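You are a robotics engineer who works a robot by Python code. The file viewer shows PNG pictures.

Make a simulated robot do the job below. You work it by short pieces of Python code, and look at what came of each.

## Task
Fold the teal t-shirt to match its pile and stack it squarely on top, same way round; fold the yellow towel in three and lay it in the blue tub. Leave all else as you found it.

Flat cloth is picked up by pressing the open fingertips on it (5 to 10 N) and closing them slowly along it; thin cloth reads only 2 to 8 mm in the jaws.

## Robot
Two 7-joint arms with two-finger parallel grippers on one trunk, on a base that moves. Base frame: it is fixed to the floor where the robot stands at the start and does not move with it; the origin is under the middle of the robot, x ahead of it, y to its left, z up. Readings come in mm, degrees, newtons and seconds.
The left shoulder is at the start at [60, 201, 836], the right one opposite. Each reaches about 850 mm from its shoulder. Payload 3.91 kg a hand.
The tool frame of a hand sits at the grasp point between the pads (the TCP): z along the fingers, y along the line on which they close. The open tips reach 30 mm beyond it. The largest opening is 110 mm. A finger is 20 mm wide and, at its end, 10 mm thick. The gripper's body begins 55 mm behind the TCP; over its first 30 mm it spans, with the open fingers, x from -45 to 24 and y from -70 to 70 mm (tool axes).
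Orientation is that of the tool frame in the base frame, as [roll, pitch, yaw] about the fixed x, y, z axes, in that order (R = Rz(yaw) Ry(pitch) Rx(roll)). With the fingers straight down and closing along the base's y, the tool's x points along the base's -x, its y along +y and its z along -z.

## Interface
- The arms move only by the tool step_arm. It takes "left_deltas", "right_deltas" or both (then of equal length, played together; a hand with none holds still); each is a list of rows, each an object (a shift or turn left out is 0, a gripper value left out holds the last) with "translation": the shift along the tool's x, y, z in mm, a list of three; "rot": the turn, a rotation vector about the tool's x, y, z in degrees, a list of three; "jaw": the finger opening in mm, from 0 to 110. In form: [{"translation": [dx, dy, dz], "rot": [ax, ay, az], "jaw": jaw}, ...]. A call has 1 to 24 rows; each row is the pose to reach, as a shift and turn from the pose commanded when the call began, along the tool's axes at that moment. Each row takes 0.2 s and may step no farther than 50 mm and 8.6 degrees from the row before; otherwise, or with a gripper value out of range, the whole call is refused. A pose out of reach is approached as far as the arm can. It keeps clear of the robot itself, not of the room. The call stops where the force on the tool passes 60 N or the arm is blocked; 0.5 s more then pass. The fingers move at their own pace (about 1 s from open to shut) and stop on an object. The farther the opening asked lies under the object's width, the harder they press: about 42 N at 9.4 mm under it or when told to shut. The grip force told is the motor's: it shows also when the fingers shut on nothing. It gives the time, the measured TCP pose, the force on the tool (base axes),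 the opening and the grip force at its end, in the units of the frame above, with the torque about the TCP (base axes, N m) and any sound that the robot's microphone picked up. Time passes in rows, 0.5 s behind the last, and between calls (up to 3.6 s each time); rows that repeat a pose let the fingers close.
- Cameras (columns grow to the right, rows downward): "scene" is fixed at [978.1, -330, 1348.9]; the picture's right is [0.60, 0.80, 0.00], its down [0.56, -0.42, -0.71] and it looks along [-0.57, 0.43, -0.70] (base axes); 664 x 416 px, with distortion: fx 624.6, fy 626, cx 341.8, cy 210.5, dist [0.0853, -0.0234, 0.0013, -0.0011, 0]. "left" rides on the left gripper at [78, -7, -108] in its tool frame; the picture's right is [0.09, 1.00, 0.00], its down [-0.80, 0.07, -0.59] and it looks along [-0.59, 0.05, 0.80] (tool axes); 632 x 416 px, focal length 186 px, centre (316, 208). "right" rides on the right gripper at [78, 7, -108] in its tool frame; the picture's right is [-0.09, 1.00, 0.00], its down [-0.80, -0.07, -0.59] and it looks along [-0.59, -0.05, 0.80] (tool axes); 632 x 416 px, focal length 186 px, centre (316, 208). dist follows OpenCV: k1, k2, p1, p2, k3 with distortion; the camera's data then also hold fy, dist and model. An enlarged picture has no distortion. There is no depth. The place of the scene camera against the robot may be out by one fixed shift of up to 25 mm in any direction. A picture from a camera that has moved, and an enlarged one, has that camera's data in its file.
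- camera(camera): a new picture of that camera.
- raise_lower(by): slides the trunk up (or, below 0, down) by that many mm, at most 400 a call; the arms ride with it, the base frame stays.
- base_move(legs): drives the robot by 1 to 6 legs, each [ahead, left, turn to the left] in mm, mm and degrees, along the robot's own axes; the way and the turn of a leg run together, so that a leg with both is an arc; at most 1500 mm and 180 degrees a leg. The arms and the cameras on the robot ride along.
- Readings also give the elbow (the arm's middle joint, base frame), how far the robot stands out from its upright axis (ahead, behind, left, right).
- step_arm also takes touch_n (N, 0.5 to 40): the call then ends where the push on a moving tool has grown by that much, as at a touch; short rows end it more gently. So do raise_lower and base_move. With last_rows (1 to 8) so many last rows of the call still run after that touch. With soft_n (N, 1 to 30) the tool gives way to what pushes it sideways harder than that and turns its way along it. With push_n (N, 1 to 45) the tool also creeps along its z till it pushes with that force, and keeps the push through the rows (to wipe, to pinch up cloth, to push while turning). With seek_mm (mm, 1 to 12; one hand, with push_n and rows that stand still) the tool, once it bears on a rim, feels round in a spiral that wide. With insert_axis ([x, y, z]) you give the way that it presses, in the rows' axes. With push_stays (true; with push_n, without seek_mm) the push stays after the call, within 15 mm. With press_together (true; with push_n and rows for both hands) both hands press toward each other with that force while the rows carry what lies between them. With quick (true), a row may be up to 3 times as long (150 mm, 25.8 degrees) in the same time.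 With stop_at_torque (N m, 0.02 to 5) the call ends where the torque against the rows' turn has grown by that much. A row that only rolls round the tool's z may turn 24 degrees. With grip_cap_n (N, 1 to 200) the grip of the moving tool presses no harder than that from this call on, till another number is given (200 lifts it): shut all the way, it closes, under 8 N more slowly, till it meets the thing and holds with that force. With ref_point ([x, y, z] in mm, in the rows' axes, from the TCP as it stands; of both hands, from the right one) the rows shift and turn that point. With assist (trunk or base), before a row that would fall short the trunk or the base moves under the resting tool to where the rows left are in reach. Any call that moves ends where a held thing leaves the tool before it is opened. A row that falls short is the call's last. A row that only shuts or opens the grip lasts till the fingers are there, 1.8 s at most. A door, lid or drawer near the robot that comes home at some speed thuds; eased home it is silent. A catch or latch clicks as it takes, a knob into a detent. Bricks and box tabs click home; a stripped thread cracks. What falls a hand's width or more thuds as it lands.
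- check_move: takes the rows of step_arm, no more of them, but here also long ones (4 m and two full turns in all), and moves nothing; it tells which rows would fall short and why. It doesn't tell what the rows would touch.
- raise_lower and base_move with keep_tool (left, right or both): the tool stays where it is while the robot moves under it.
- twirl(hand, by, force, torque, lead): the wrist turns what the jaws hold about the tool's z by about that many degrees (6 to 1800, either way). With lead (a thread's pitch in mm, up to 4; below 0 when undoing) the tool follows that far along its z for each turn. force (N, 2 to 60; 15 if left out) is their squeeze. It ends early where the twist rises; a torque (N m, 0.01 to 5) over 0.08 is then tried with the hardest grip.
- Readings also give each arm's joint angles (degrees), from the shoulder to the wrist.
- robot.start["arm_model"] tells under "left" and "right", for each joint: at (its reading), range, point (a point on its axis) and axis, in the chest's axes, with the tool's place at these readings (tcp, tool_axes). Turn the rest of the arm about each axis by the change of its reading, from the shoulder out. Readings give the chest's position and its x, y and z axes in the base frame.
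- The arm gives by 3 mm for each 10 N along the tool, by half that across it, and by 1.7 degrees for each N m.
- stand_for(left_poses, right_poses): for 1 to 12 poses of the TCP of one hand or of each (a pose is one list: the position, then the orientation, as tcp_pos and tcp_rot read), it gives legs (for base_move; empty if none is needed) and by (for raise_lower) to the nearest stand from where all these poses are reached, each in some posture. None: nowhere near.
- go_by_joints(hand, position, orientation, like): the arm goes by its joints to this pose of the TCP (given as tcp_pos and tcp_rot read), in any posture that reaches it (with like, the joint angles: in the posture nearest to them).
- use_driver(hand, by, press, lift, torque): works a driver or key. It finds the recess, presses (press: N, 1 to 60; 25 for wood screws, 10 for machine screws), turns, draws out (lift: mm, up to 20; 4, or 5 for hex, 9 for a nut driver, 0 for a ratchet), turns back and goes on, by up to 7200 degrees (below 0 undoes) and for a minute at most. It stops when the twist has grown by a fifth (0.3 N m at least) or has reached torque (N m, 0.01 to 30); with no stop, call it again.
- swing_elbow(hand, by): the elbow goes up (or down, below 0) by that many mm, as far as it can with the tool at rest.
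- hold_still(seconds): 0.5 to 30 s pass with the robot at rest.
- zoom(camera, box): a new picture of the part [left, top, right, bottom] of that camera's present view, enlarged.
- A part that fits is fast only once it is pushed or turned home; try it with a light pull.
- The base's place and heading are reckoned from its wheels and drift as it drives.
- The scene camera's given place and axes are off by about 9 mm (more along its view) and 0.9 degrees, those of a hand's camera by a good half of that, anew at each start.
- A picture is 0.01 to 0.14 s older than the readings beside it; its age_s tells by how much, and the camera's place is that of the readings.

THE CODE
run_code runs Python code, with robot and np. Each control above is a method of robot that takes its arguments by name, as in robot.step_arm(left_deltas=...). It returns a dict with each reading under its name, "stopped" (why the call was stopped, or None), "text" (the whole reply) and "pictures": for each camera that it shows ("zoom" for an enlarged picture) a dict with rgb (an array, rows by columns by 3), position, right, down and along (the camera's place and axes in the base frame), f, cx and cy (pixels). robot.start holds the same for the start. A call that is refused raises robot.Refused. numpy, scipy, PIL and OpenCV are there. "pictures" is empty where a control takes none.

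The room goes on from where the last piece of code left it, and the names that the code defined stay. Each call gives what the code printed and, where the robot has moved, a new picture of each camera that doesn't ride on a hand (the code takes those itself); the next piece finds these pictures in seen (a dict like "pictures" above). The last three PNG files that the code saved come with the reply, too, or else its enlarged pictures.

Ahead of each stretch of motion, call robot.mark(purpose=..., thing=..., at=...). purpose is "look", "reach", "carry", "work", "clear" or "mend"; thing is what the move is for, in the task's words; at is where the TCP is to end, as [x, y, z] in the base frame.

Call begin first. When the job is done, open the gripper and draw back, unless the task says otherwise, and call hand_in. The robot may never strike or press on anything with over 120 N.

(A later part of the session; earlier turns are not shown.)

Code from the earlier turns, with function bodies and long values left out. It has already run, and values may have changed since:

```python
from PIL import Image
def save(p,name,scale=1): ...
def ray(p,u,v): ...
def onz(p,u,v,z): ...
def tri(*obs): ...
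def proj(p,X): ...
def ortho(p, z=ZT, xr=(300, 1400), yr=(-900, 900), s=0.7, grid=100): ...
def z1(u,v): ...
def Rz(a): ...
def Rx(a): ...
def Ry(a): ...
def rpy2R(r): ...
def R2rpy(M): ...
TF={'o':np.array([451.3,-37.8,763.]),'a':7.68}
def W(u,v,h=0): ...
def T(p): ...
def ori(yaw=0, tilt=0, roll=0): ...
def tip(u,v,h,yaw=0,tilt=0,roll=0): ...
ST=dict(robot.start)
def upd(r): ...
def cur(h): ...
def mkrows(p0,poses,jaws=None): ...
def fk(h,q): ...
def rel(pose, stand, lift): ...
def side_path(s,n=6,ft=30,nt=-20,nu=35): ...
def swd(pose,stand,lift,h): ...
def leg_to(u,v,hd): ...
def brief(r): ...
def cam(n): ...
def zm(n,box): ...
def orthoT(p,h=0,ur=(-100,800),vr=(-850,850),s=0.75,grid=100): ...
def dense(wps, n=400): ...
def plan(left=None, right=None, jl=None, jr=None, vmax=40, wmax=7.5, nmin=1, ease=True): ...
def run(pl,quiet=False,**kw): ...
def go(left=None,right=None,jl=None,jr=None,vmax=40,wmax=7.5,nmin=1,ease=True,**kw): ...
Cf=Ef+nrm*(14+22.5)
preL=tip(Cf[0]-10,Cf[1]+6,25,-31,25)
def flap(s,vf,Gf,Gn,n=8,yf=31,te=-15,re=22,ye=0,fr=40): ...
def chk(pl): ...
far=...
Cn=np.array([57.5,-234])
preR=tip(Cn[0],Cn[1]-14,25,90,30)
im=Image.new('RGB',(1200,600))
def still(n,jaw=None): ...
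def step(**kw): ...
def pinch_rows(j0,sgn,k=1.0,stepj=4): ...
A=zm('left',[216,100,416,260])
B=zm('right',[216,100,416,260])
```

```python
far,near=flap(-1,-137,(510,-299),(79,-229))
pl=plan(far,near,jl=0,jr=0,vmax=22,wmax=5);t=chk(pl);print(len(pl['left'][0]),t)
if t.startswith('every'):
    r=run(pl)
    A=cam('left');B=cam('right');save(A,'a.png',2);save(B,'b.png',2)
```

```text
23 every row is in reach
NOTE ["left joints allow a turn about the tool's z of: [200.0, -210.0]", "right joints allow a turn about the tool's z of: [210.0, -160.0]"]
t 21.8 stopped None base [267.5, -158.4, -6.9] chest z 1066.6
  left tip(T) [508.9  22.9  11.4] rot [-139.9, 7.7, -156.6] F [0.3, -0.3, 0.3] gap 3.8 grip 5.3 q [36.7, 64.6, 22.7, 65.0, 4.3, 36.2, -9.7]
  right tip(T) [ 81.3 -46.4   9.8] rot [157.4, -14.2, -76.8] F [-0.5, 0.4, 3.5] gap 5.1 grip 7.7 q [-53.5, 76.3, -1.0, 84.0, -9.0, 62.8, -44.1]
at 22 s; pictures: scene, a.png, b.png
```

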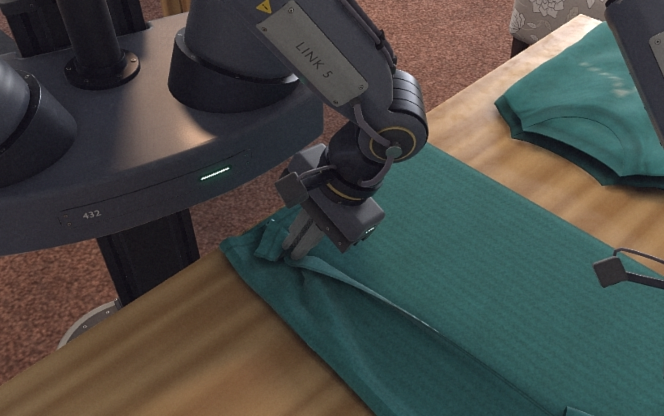

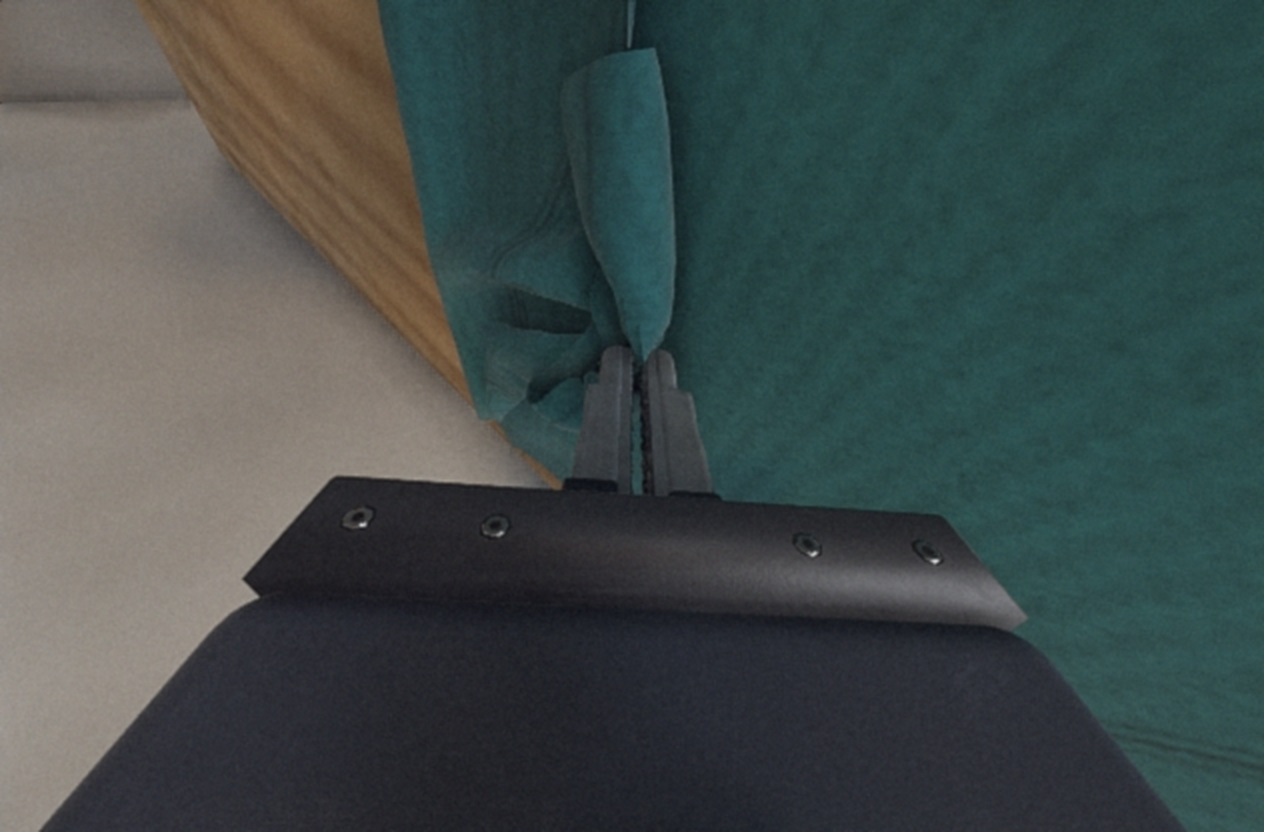

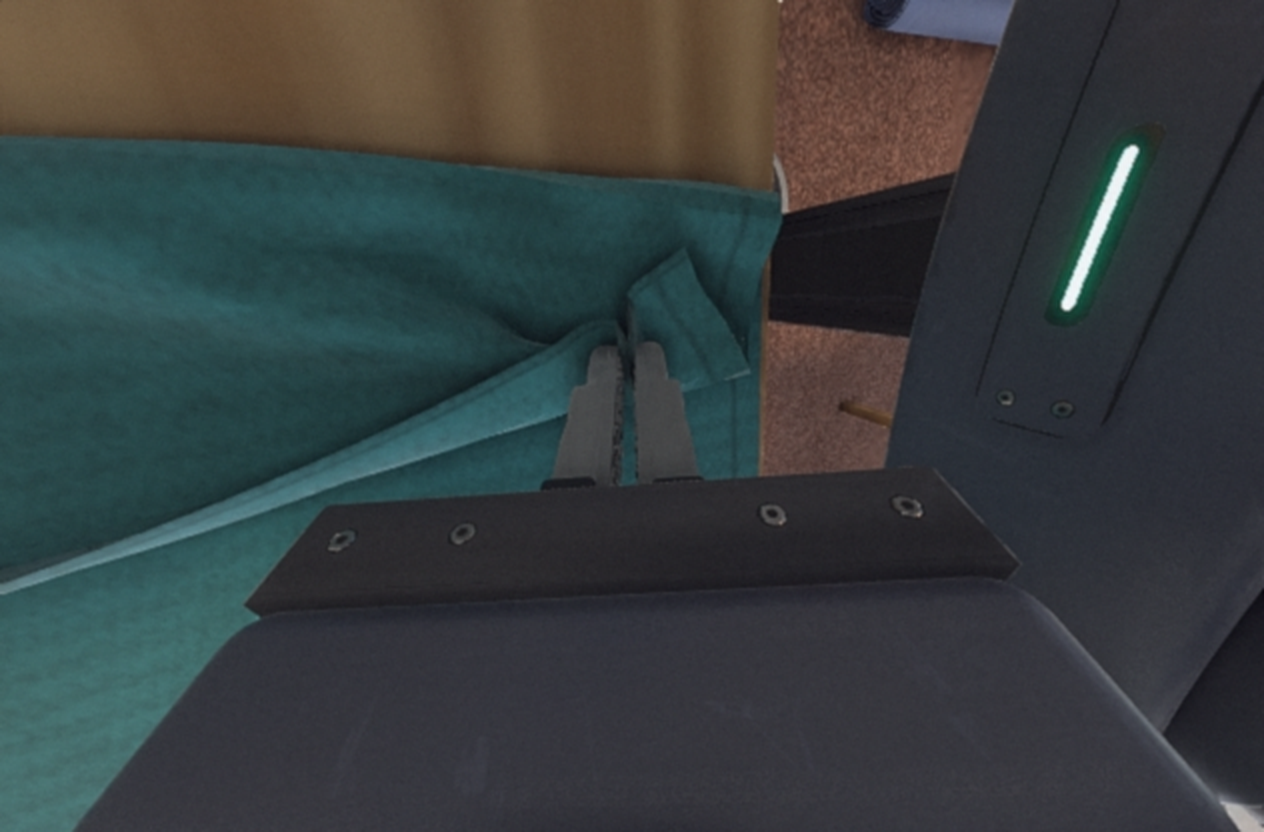

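```python
im=Image.new('RGB',(1500,1000))
im.paste(orthoT(cam('scene'),h=3,ur=(-50,750),vr=(-250,150),s=1.25,grid=50),(0,0))
im.paste(orthoT(A,h=3,ur=(-50,750),vr=(-250,150),s=1.25,grid=50),(500,0))
im.paste(orthoT(B,h=3,ur=(-50,750),vr=(-250,150),s=1.25,grid=50),(1000,0));im.save('c.png')
```

```text
at 22 s; pictures: c.png
```

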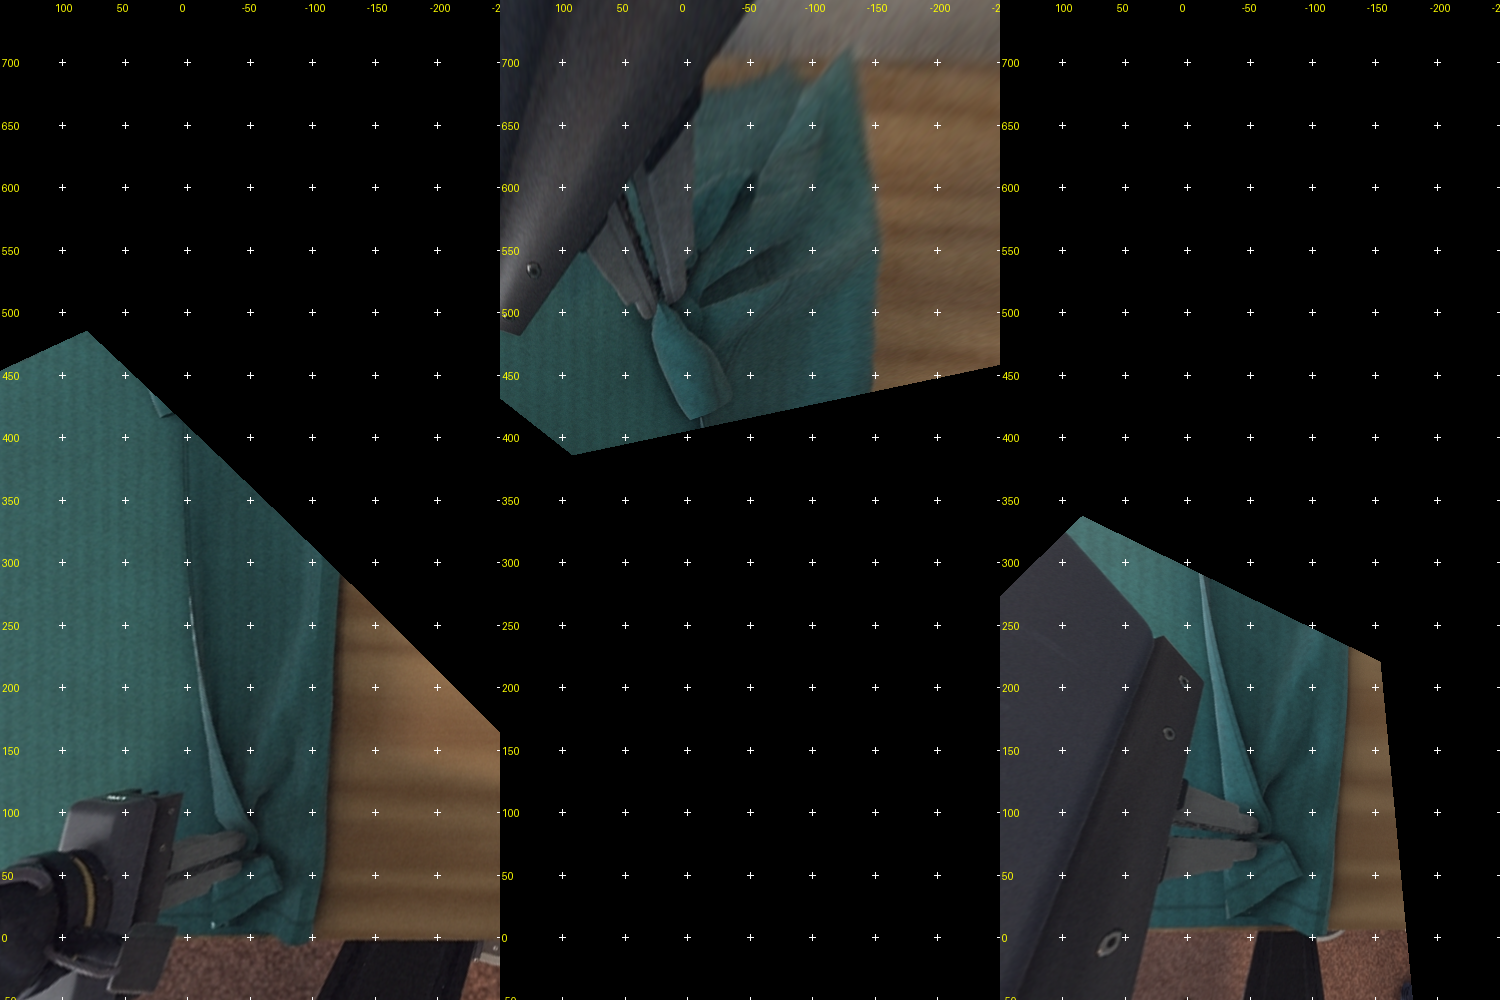

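```python
r=go(None,[tip(80,-72,32,90,-15,22),tip(79,-80,15,90,-15,22)],vmax=12,quiet=True)
Sx=cam('scene')
robot.mark(purpose='clear',thing='teal t-shirt',at=[float(x) for x in W(470,70,200)])
r=step(left_deltas=[{'jaw':14},{'jaw':22},{'jaw':30},{'jaw':30}],right_deltas=[{'jaw':14},{'jaw':22},{'jaw':30},{'jaw':30}])
r=go([tip(508,55,35,9,10,-40),tip(440,90,220,9,15,-10)],[tip(85,-62,40,90,-15,22),tip(150,-110,200,45,0,10)],jl=45,jr=45,vmax=35)
A=cam('left');B=cam('right');save(A,'a.png',2);save(B,'b.png',2)
im=Image.new('RGB',(1500,1000))
im.paste(orthoT(cam('scene'),h=3,ur=(-50,750),vr=(-250,150),s=1.25,grid=50),(0,0))
im.paste(orthoT(A,h=3,ur=(-50,750),vr=(-250,150),s=1.25,grid=50),(500,0))
im.paste(orthoT(B,h=3,ur=(-50,750),vr=(-250,150),s=1.25,grid=50),(1000,0));im.save('c.png')
```

```text
NOTE ["right joints allow a turn about the tool's z of: [220.0, -160.0]"]
NOTE ['left_mean force: [0.43, -1.69, 4.25]', 'right_mean force: [-0.96, 0.09, 1.09]']
t 25.5 stopped None base [267.5, -158.5, -7.0] chest z 1066.7
  left tip(T) [509.   21.1  16.3] rot [-139.6, 7.3, -156.6] F [0.6, -3.0, 9.9] gap 29.4 grip 0.0 q [36.5, 64.4, 22.7, 64.6, 4.5, 37.0, -9.3]
  right tip(T) [ 77.6 -82.4  14.4] rot [157.2, -14.2, -76.2] F [-1.6, -0.2, 2.8] gap 29.7 grip 0.1 q [-51.0, 72.8, -2.0, 90.3, -10.8, 59.9, -46.0]
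NOTE ["left joints allow a turn about the tool's z of: [210.0, -200.0]", "right joints allow a turn about the tool's z of: [240.0, -200.0]"]
t 28.2 stopped None base [267.5, -158.4, -6.9] chest z 1065.6
  left tip(T) [438.8  90.1 215.2] rot [-170.0, 14.9, -160.6] F [0.1, -0.2, 0.1] gap 45.4 grip 0.0 q [11.2, 27.7, -0.8, 84.8, -16.7, 47.2, 19.2]
  right tip(T) [ 150.2 -110.4  199.5] rot [169.6, 0.1, -127.6] F [-0.7, -0.8, -0.1] gap 44.8 grip 0.0 q [-50.1, 38.9, -11.7, 99.0, 2.3, 58.8, -19.4]
at 28 s; pictures: scene, a.png, b.png, c.png
```

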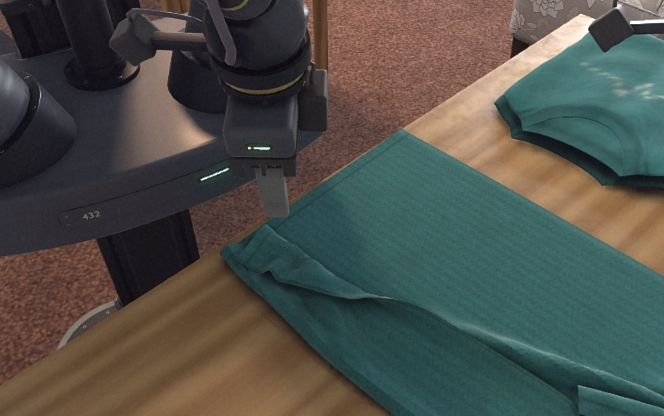

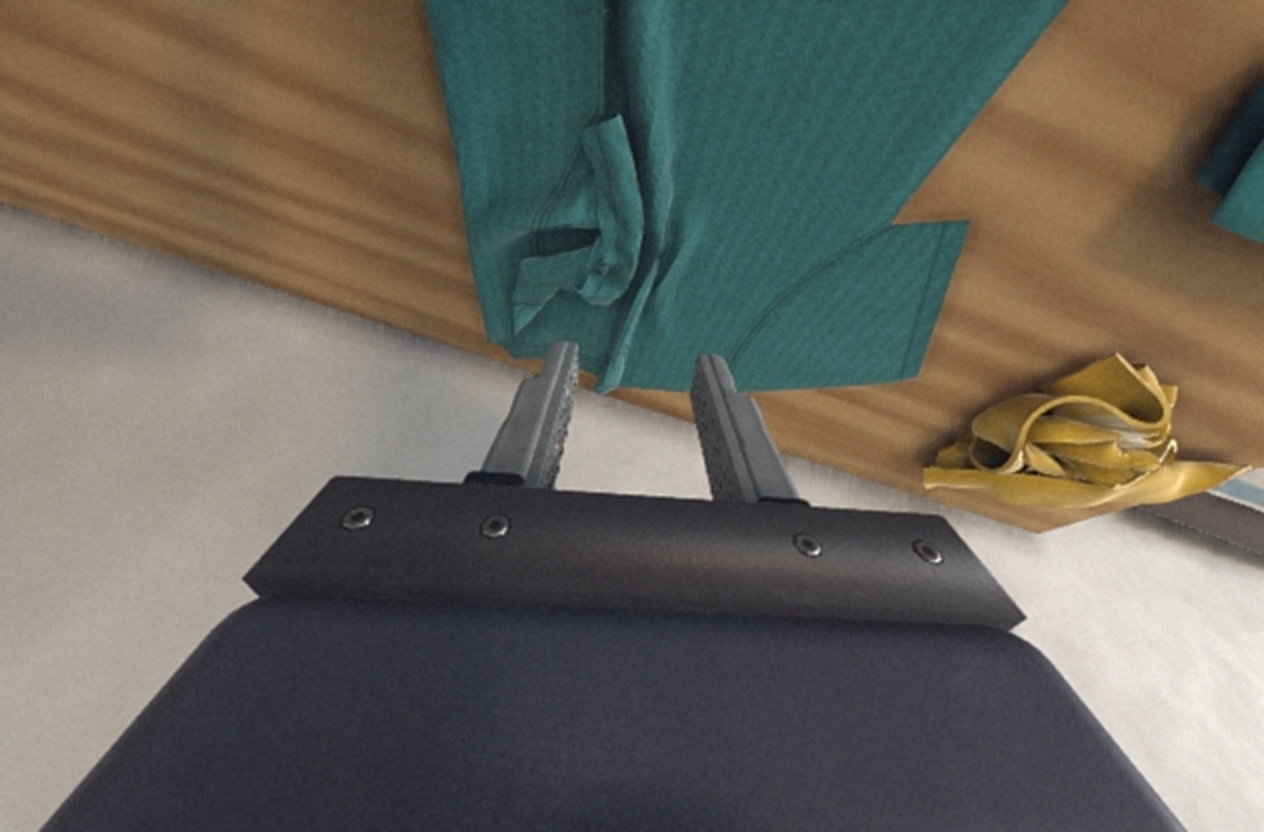

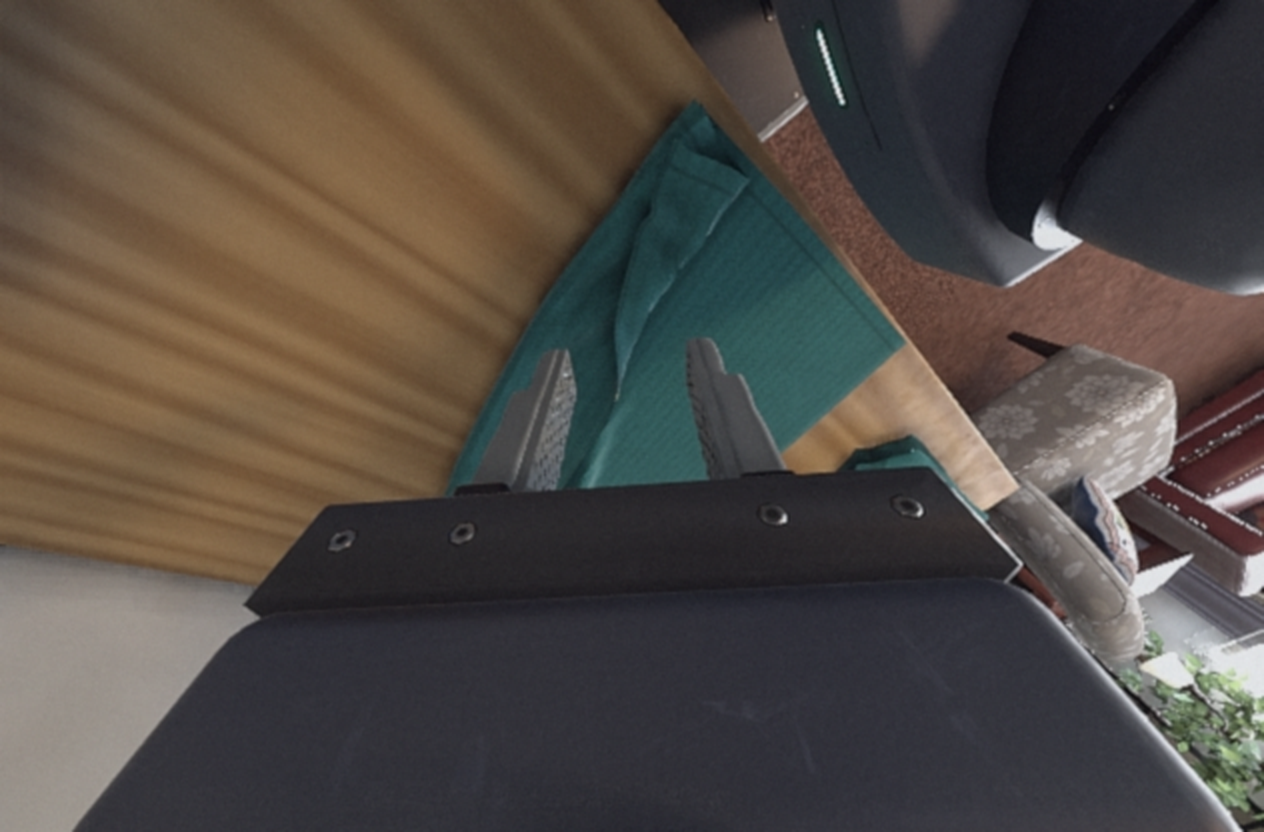

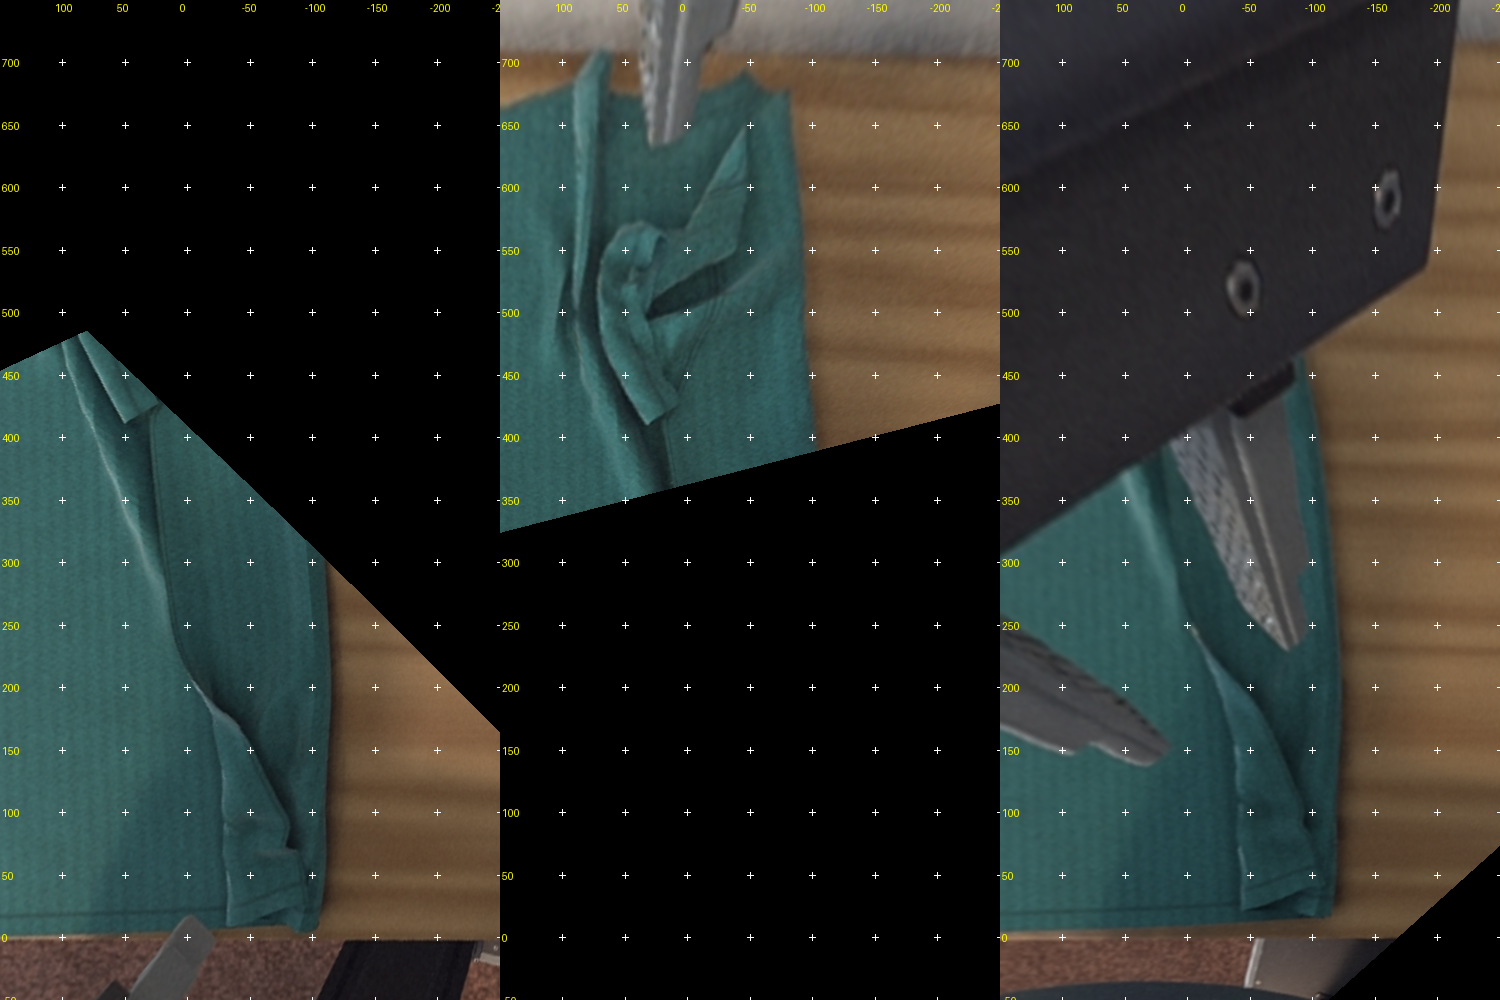

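```python
Z=zm('left',[215,30,385,210]);save(Z,'a.png',2)
Z2=zm('left',[215,40,385,140]);Z3=zm('left',[215,120,385,215])
orthoT([A,Z2,Z3],h=6,ur=(330,730),vr=(-150,200),s=2.6,grid=50).save('b.png')
save(zm('scene',[200,190,440,340]),'c.png',1.6)
```

```text
at 28 s; pictures: a.png, b.png, c.png
```

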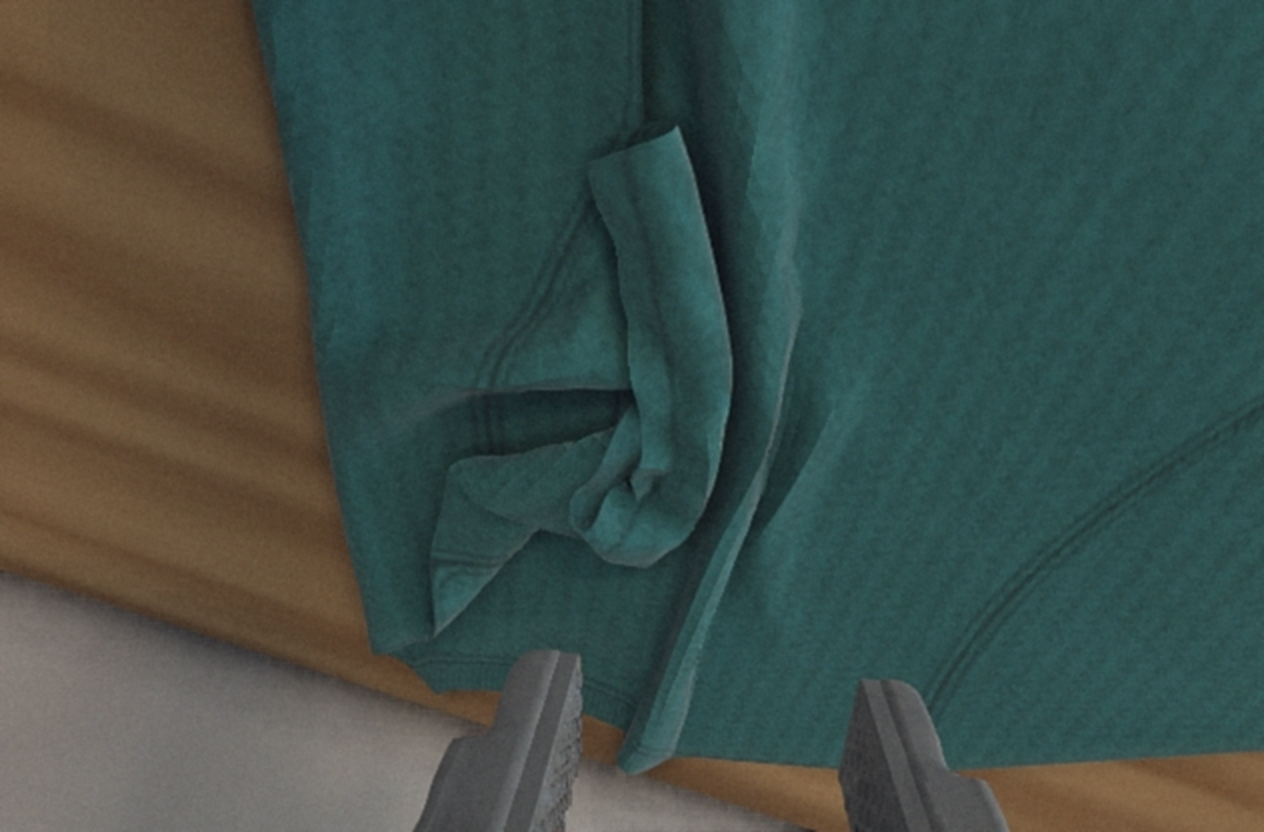

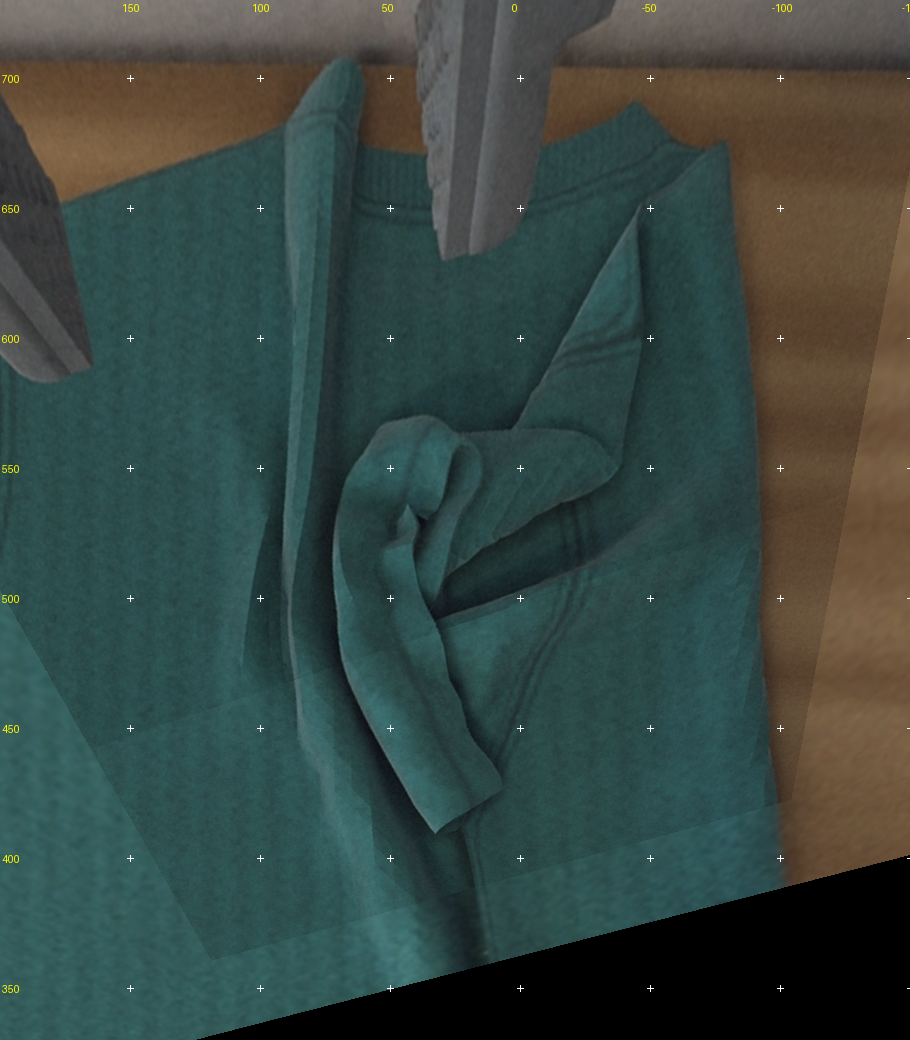

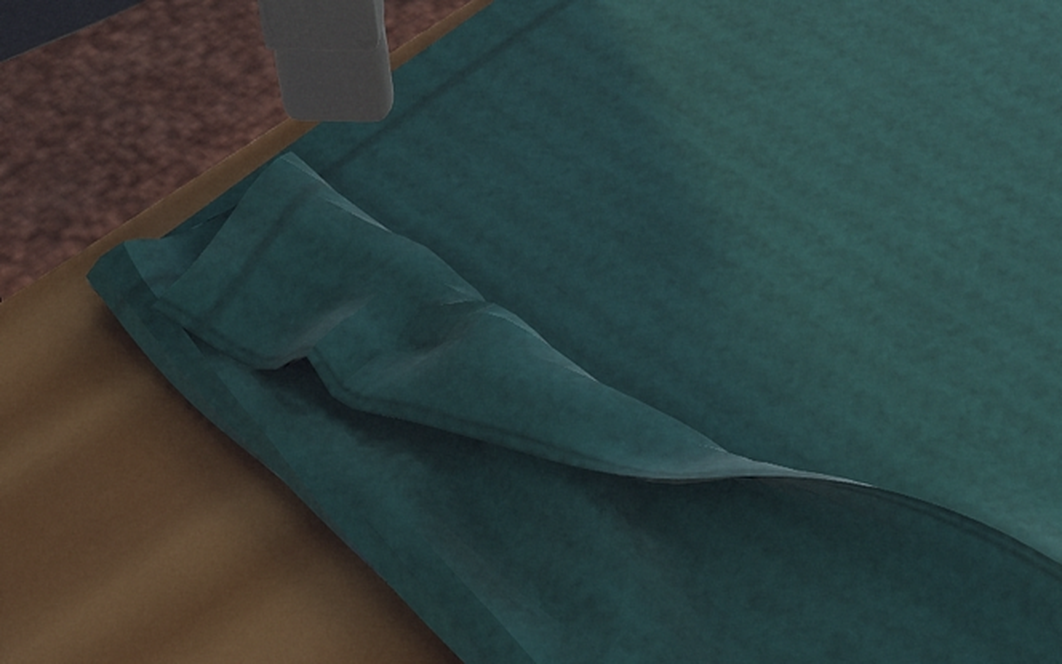

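```python
def run(pl,quiet=False,**kw):
    n=len(next(iter(pl.values()))[0]);parts=int(np.ceil(n/24));b=np.linspace(0,n,parts+1).round().astype(int);base={h:cur(h) for h in pl}
    for i in range(parts):
        a={h+'_deltas':mkrows(base[h],ps[b[i]:b[i+1]],js[b[i]:b[i+1]]) for h,(ps,js) in pl.items()}
        r=upd(robot.step_arm(**a,**kw))
        extra=[l for l in r['text'].split('\n') if l.split(':')[0] not in robot.start and 'joints allow' not in l]
        if extra: print('NOTE',extra)
        if r['stopped']: print('STOPPED',r['stopped']);break
        base={h:cur(h) for h in pl}
    if not quiet: brief(r)
    return r
def mark(p,th,u,v,h): robot.mark(purpose=p,thing=th,at=[round(float(x),1) for x in W(u,v,h)])
def left_flap(Gf,Gn,vf=137,n=8,ft=33,over_f=0,over_n=0,hend=22):
    far=[];near=[]
    for t in np.linspace(0,1,n+1)[1:]:
        a=np.pi*t;df=abs(Gf[1]-vf);dn=abs(Gn[1]-vf)
        far.append(tip(Gf[0],vf+df*np.cos(a)-over_f*t,0.8*df*np.sin(a)+hend*t,yaw=31*(1-1.3*t),tilt=ft-(ft-15)*t,roll=35*t))
        near.append(tip(Gn[0],vf+dn*np.cos(a)-over_n*t,0.8*dn*np.sin(a)+hend*t,yaw=0,tilt=-20-5*t,roll=15*t))
    return far,near
for stand in((-200,130,15),(-215,130,15),(-210,120,18)):
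    fa,ne=left_flap((535,345),(45,222))
    fa=[tip(520,360,120,31,33),tip(522,362,3,31,33)]+fa;ne=[tip(45,235,120,0,-20),tip(45,235,3,0,-20)]+ne
    r=robot.check_move(left_deltas=mkrows(cur('left'),[rel(p,stand,0) for p in ne]),right_deltas=mkrows(cur('right'),[rel(p,stand,0) for p in fa]))
    print(stand,[swd(rel(p,stand,230) if 0 else p,stand,230,'right') for p in []],r['text'])
```

```text
(-200, 130, 15) [] every row is in reach
(-215, 130, 15) [] every row is in reach
(-210, 120, 18) [] every row is in reach
at 28 s; pictures: scene
```

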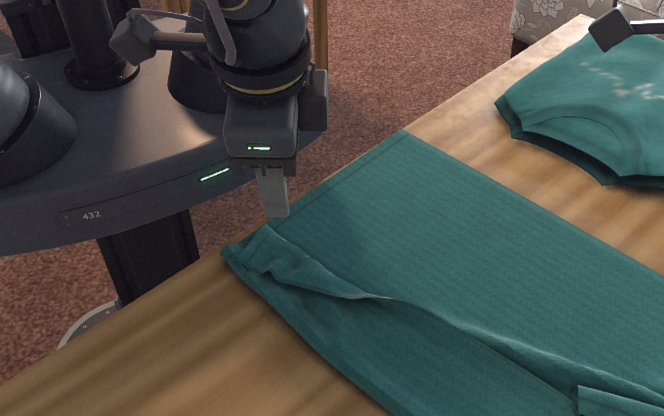

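```python
mark('mend','teal t-shirt, ridge in the body',600,-55,30)
r=upd(robot.base_move(legs=[leg_to(-205,130,15)]));brief(r)
x,y,h=ST['robot x, y, heading'];print(T([x,y,0]),h-TF['a'])
PLa=cam('left');PRa=cam('right')
pl=plan([tip(430,175,70,-12,18)],[tip(560,-55,90,0,20)],jl=0,jr=0);t=chk(pl);print(t)
if t.startswith('every'):
    r=run(pl)
    A=cam('left');B=cam('right');save(B,'b.png',2);orthoT(PLa,h=0,ur=(-50,750),vr=(100,850),s=1.2,grid=50).save('a.png')
    im=Image.new('RGB',(1500,1000))
    im.paste(orthoT(A,h=2,ur=(250,750),vr=(-200,400),s=1.25,grid=50),(0,0))
    im.paste(orthoT(B,h=2,ur=(250,750),vr=(-200,400),s=1.25,grid=50),(750,0));im.crop((0,0,1500,625)).save('c.png')
```

```text
t 30.4 stopped None base [230.2, 70.8, 22.3] chest z 1065.6
  left tip(T) [261.7 607.1 215. ] rot [-169.9, 14.9, -131.5] F [0.2, 0.0, 0.2] gap 45.4 grip 0.1 q [11.3, 27.6, -0.7, 85.0, -16.6, 47.1, 19.1]
  right tip(T) [107.3 291.5 199.2] rot [169.7, 0.0, -98.4] F [-0.2, -0.2, 0.0] gap 44.8 grip 0.1 q [-50.1, 39.0, -11.7, 99.0, 2.3, 58.8, -19.5]
[-204.60338084  137.17370939 -763.        ] 14.620000000000001
every row is in reach
t 34.9 stopped None base [230.2, 70.8, 22.3] chest z 1066.0
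  left tip(T) [430.  175.   70.1] rot [-179.9, 17.9, 175.6] F [0.2, -0.2, -0.1] gap 0.0 grip 32.9 q [-26.3, 74.0, 4.6, 55.9, -31.7, 45.1, 19.5]
  right tip(T) [560.  -54.6  89.5] rot [179.7, 20.1, -172.3] F [0.0, -0.3, 0.3] gap 0.0 grip 32.4 q [0.5, 60.1, -31.6, 56.6, 12.2, 41.6, -7.8]
at 35 s; pictures: scene, b.png, a.png, c.png
```

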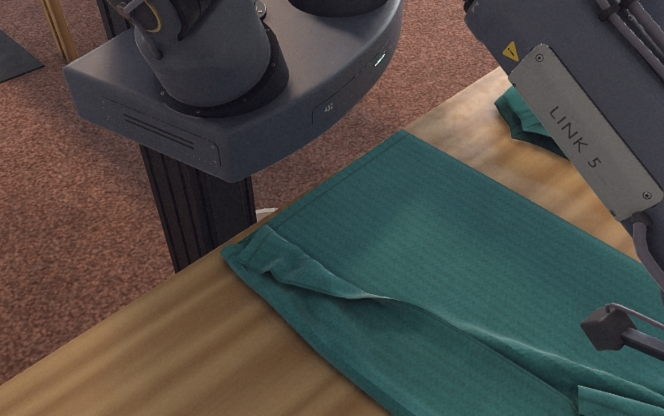

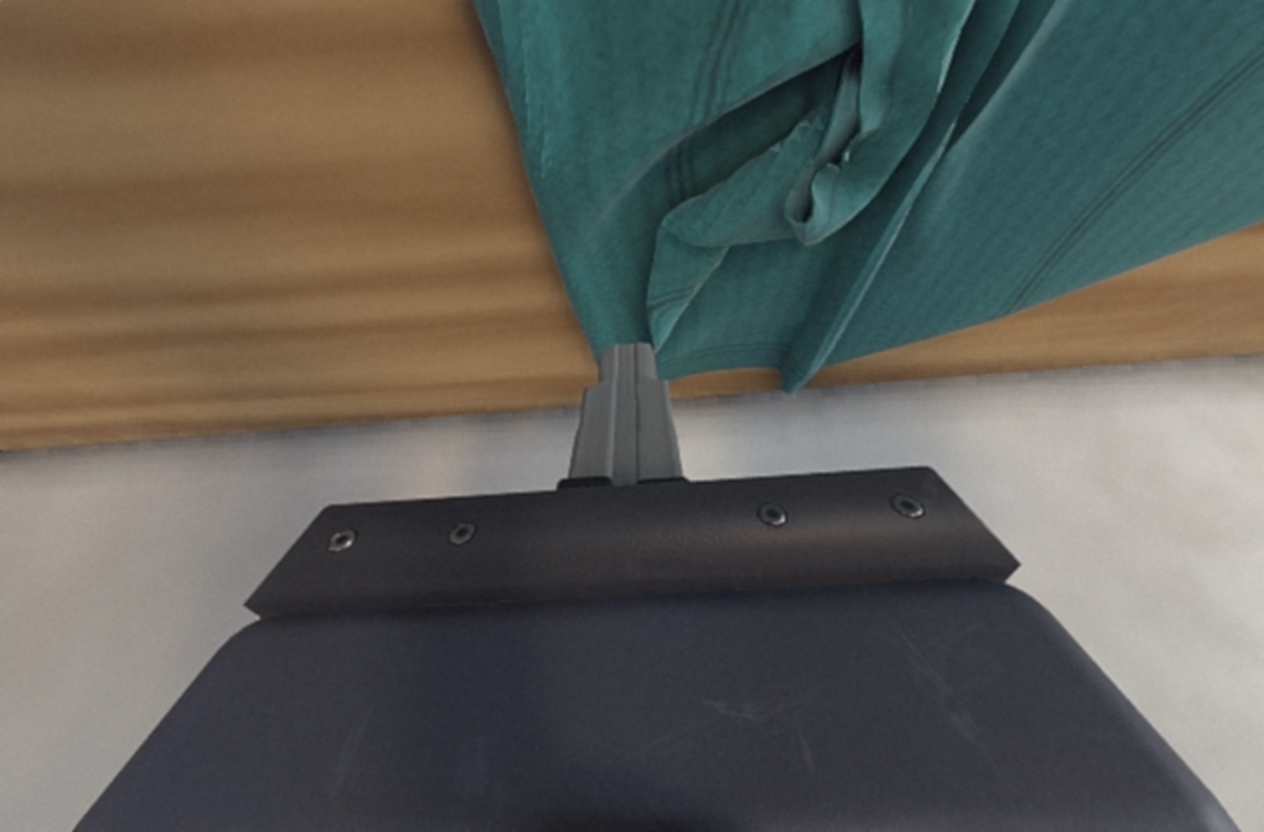

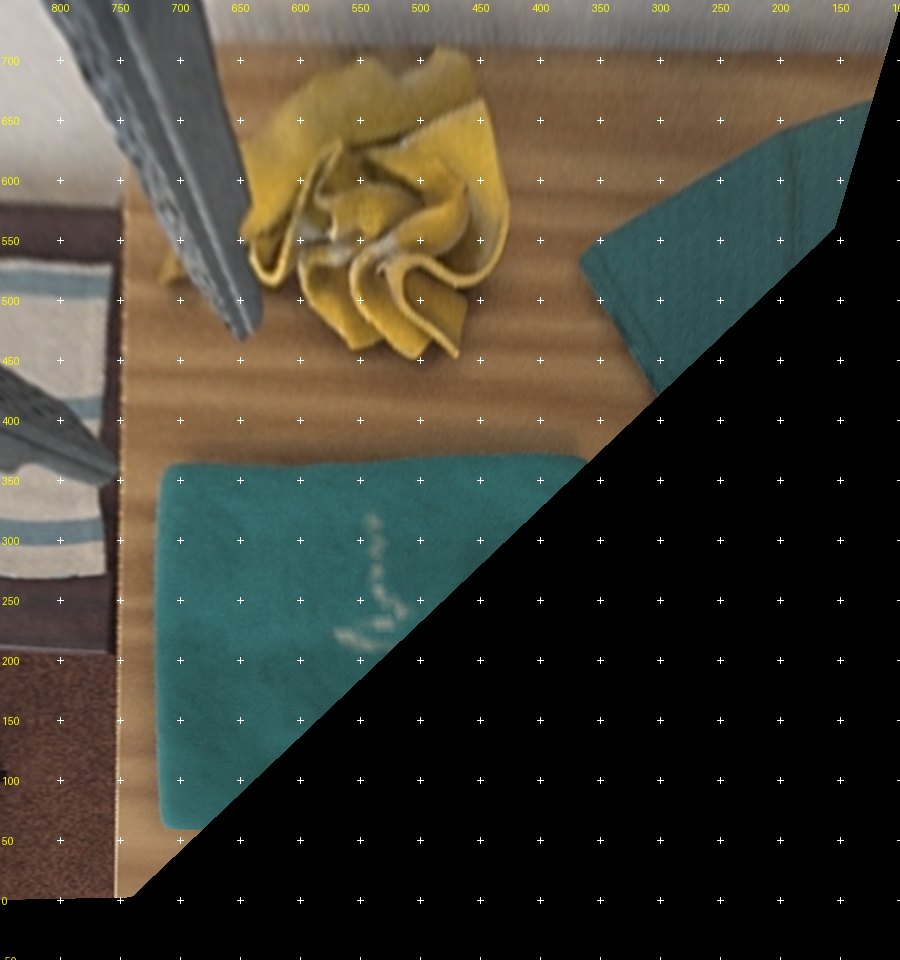

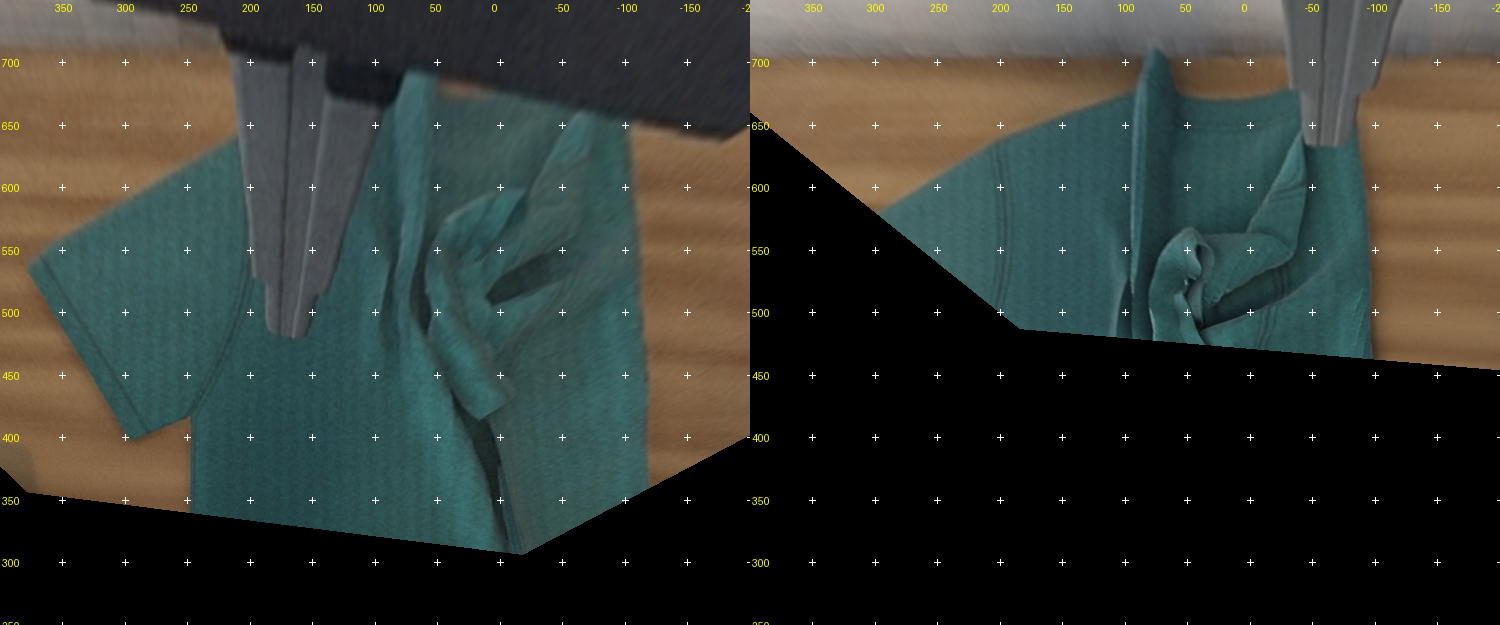

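```python
pl=plan([tip(515,165,8,-12,32)],[tip(592,-62,10,0,22)],vmax=30);t=chk(pl);print(t)
r=run(pl,quiet=True)
def lin(n,d,jaw=None): return [dict({'translation':[round(float(x*(i+1)/n),2) for x in d]},**({} if jaw is None else {'jaw':jaw})) for i in range(n)]
r=step(left_deltas=still(3),right_deltas=still(3),push_n=4)
r=step(left_deltas=still(7),right_deltas=lin(7,[0,-45,0]),push_n=4)
def two(ur,vr,h=2,s=1.25,name='c.png'):
    global A,B
    A=cam('left');B=cam('right');a=orthoT(A,h=h,ur=ur,vr=vr,s=s,grid=50);b=orthoT(B,h=h,ur=ur,vr=vr,s=s,grid=50)
    im=Image.new('RGB',(a.width*2,a.height));im.paste(a,(0,0));im.paste(b,(a.width,0));im.save(name)
two((250,750),(-200,400));save(A,'a.png',2);save(B,'b.png',2)
```

```text
every row is in reach
NOTE ['left_mean force: [0.15, -0.44, 0.31]', 'right_mean force: [-0.3, -0.25, 0.43]']
t 37.3 stopped None base [230.2, 70.8, 22.3] chest z 1066.1
  left tip(T) [517.4 164.7   5. ] rot [179.7, 31.9, 175.5] F [0.0, -0.3, 0.6] gap 0.0 grip 32.1 q [-23.6, 90.7, 4.0, 36.5, -36.1, 32.5, 18.4]
  right tip(T) [593.5 -62.3   5.9] rot [-179.8, 21.7, -172.1] F [-0.3, -0.5, 0.6] gap 0.0 grip 32.6 q [7.6, 73.2, -29.4, 43.1, 13.1, 38.8, -7.7]
t 39.1 stopped None base [230.2, 70.8, 22.3] chest z 1066.1
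  left tip(T) [518.6 164.6   4.4] rot [179.7, 32.0, 175.4] F [-0.5, -0.7, 3.7] gap 0.0 grip 32.1 q [-23.5, 91.3, 4.2, 35.6, -36.0, 32.8, 18.0]
  right tip(T) [ 595.2 -107.     3.6] rot [-180.0, 21.8, -172.2] F [-0.2, 1.2, 2.8] gap 0.0 grip 31.8 q [12.9, 72.8, -27.3, 40.5, 13.4, 40.0, -12.4]
at 39 s; pictures: scene, c.png, a.png, b.png
```

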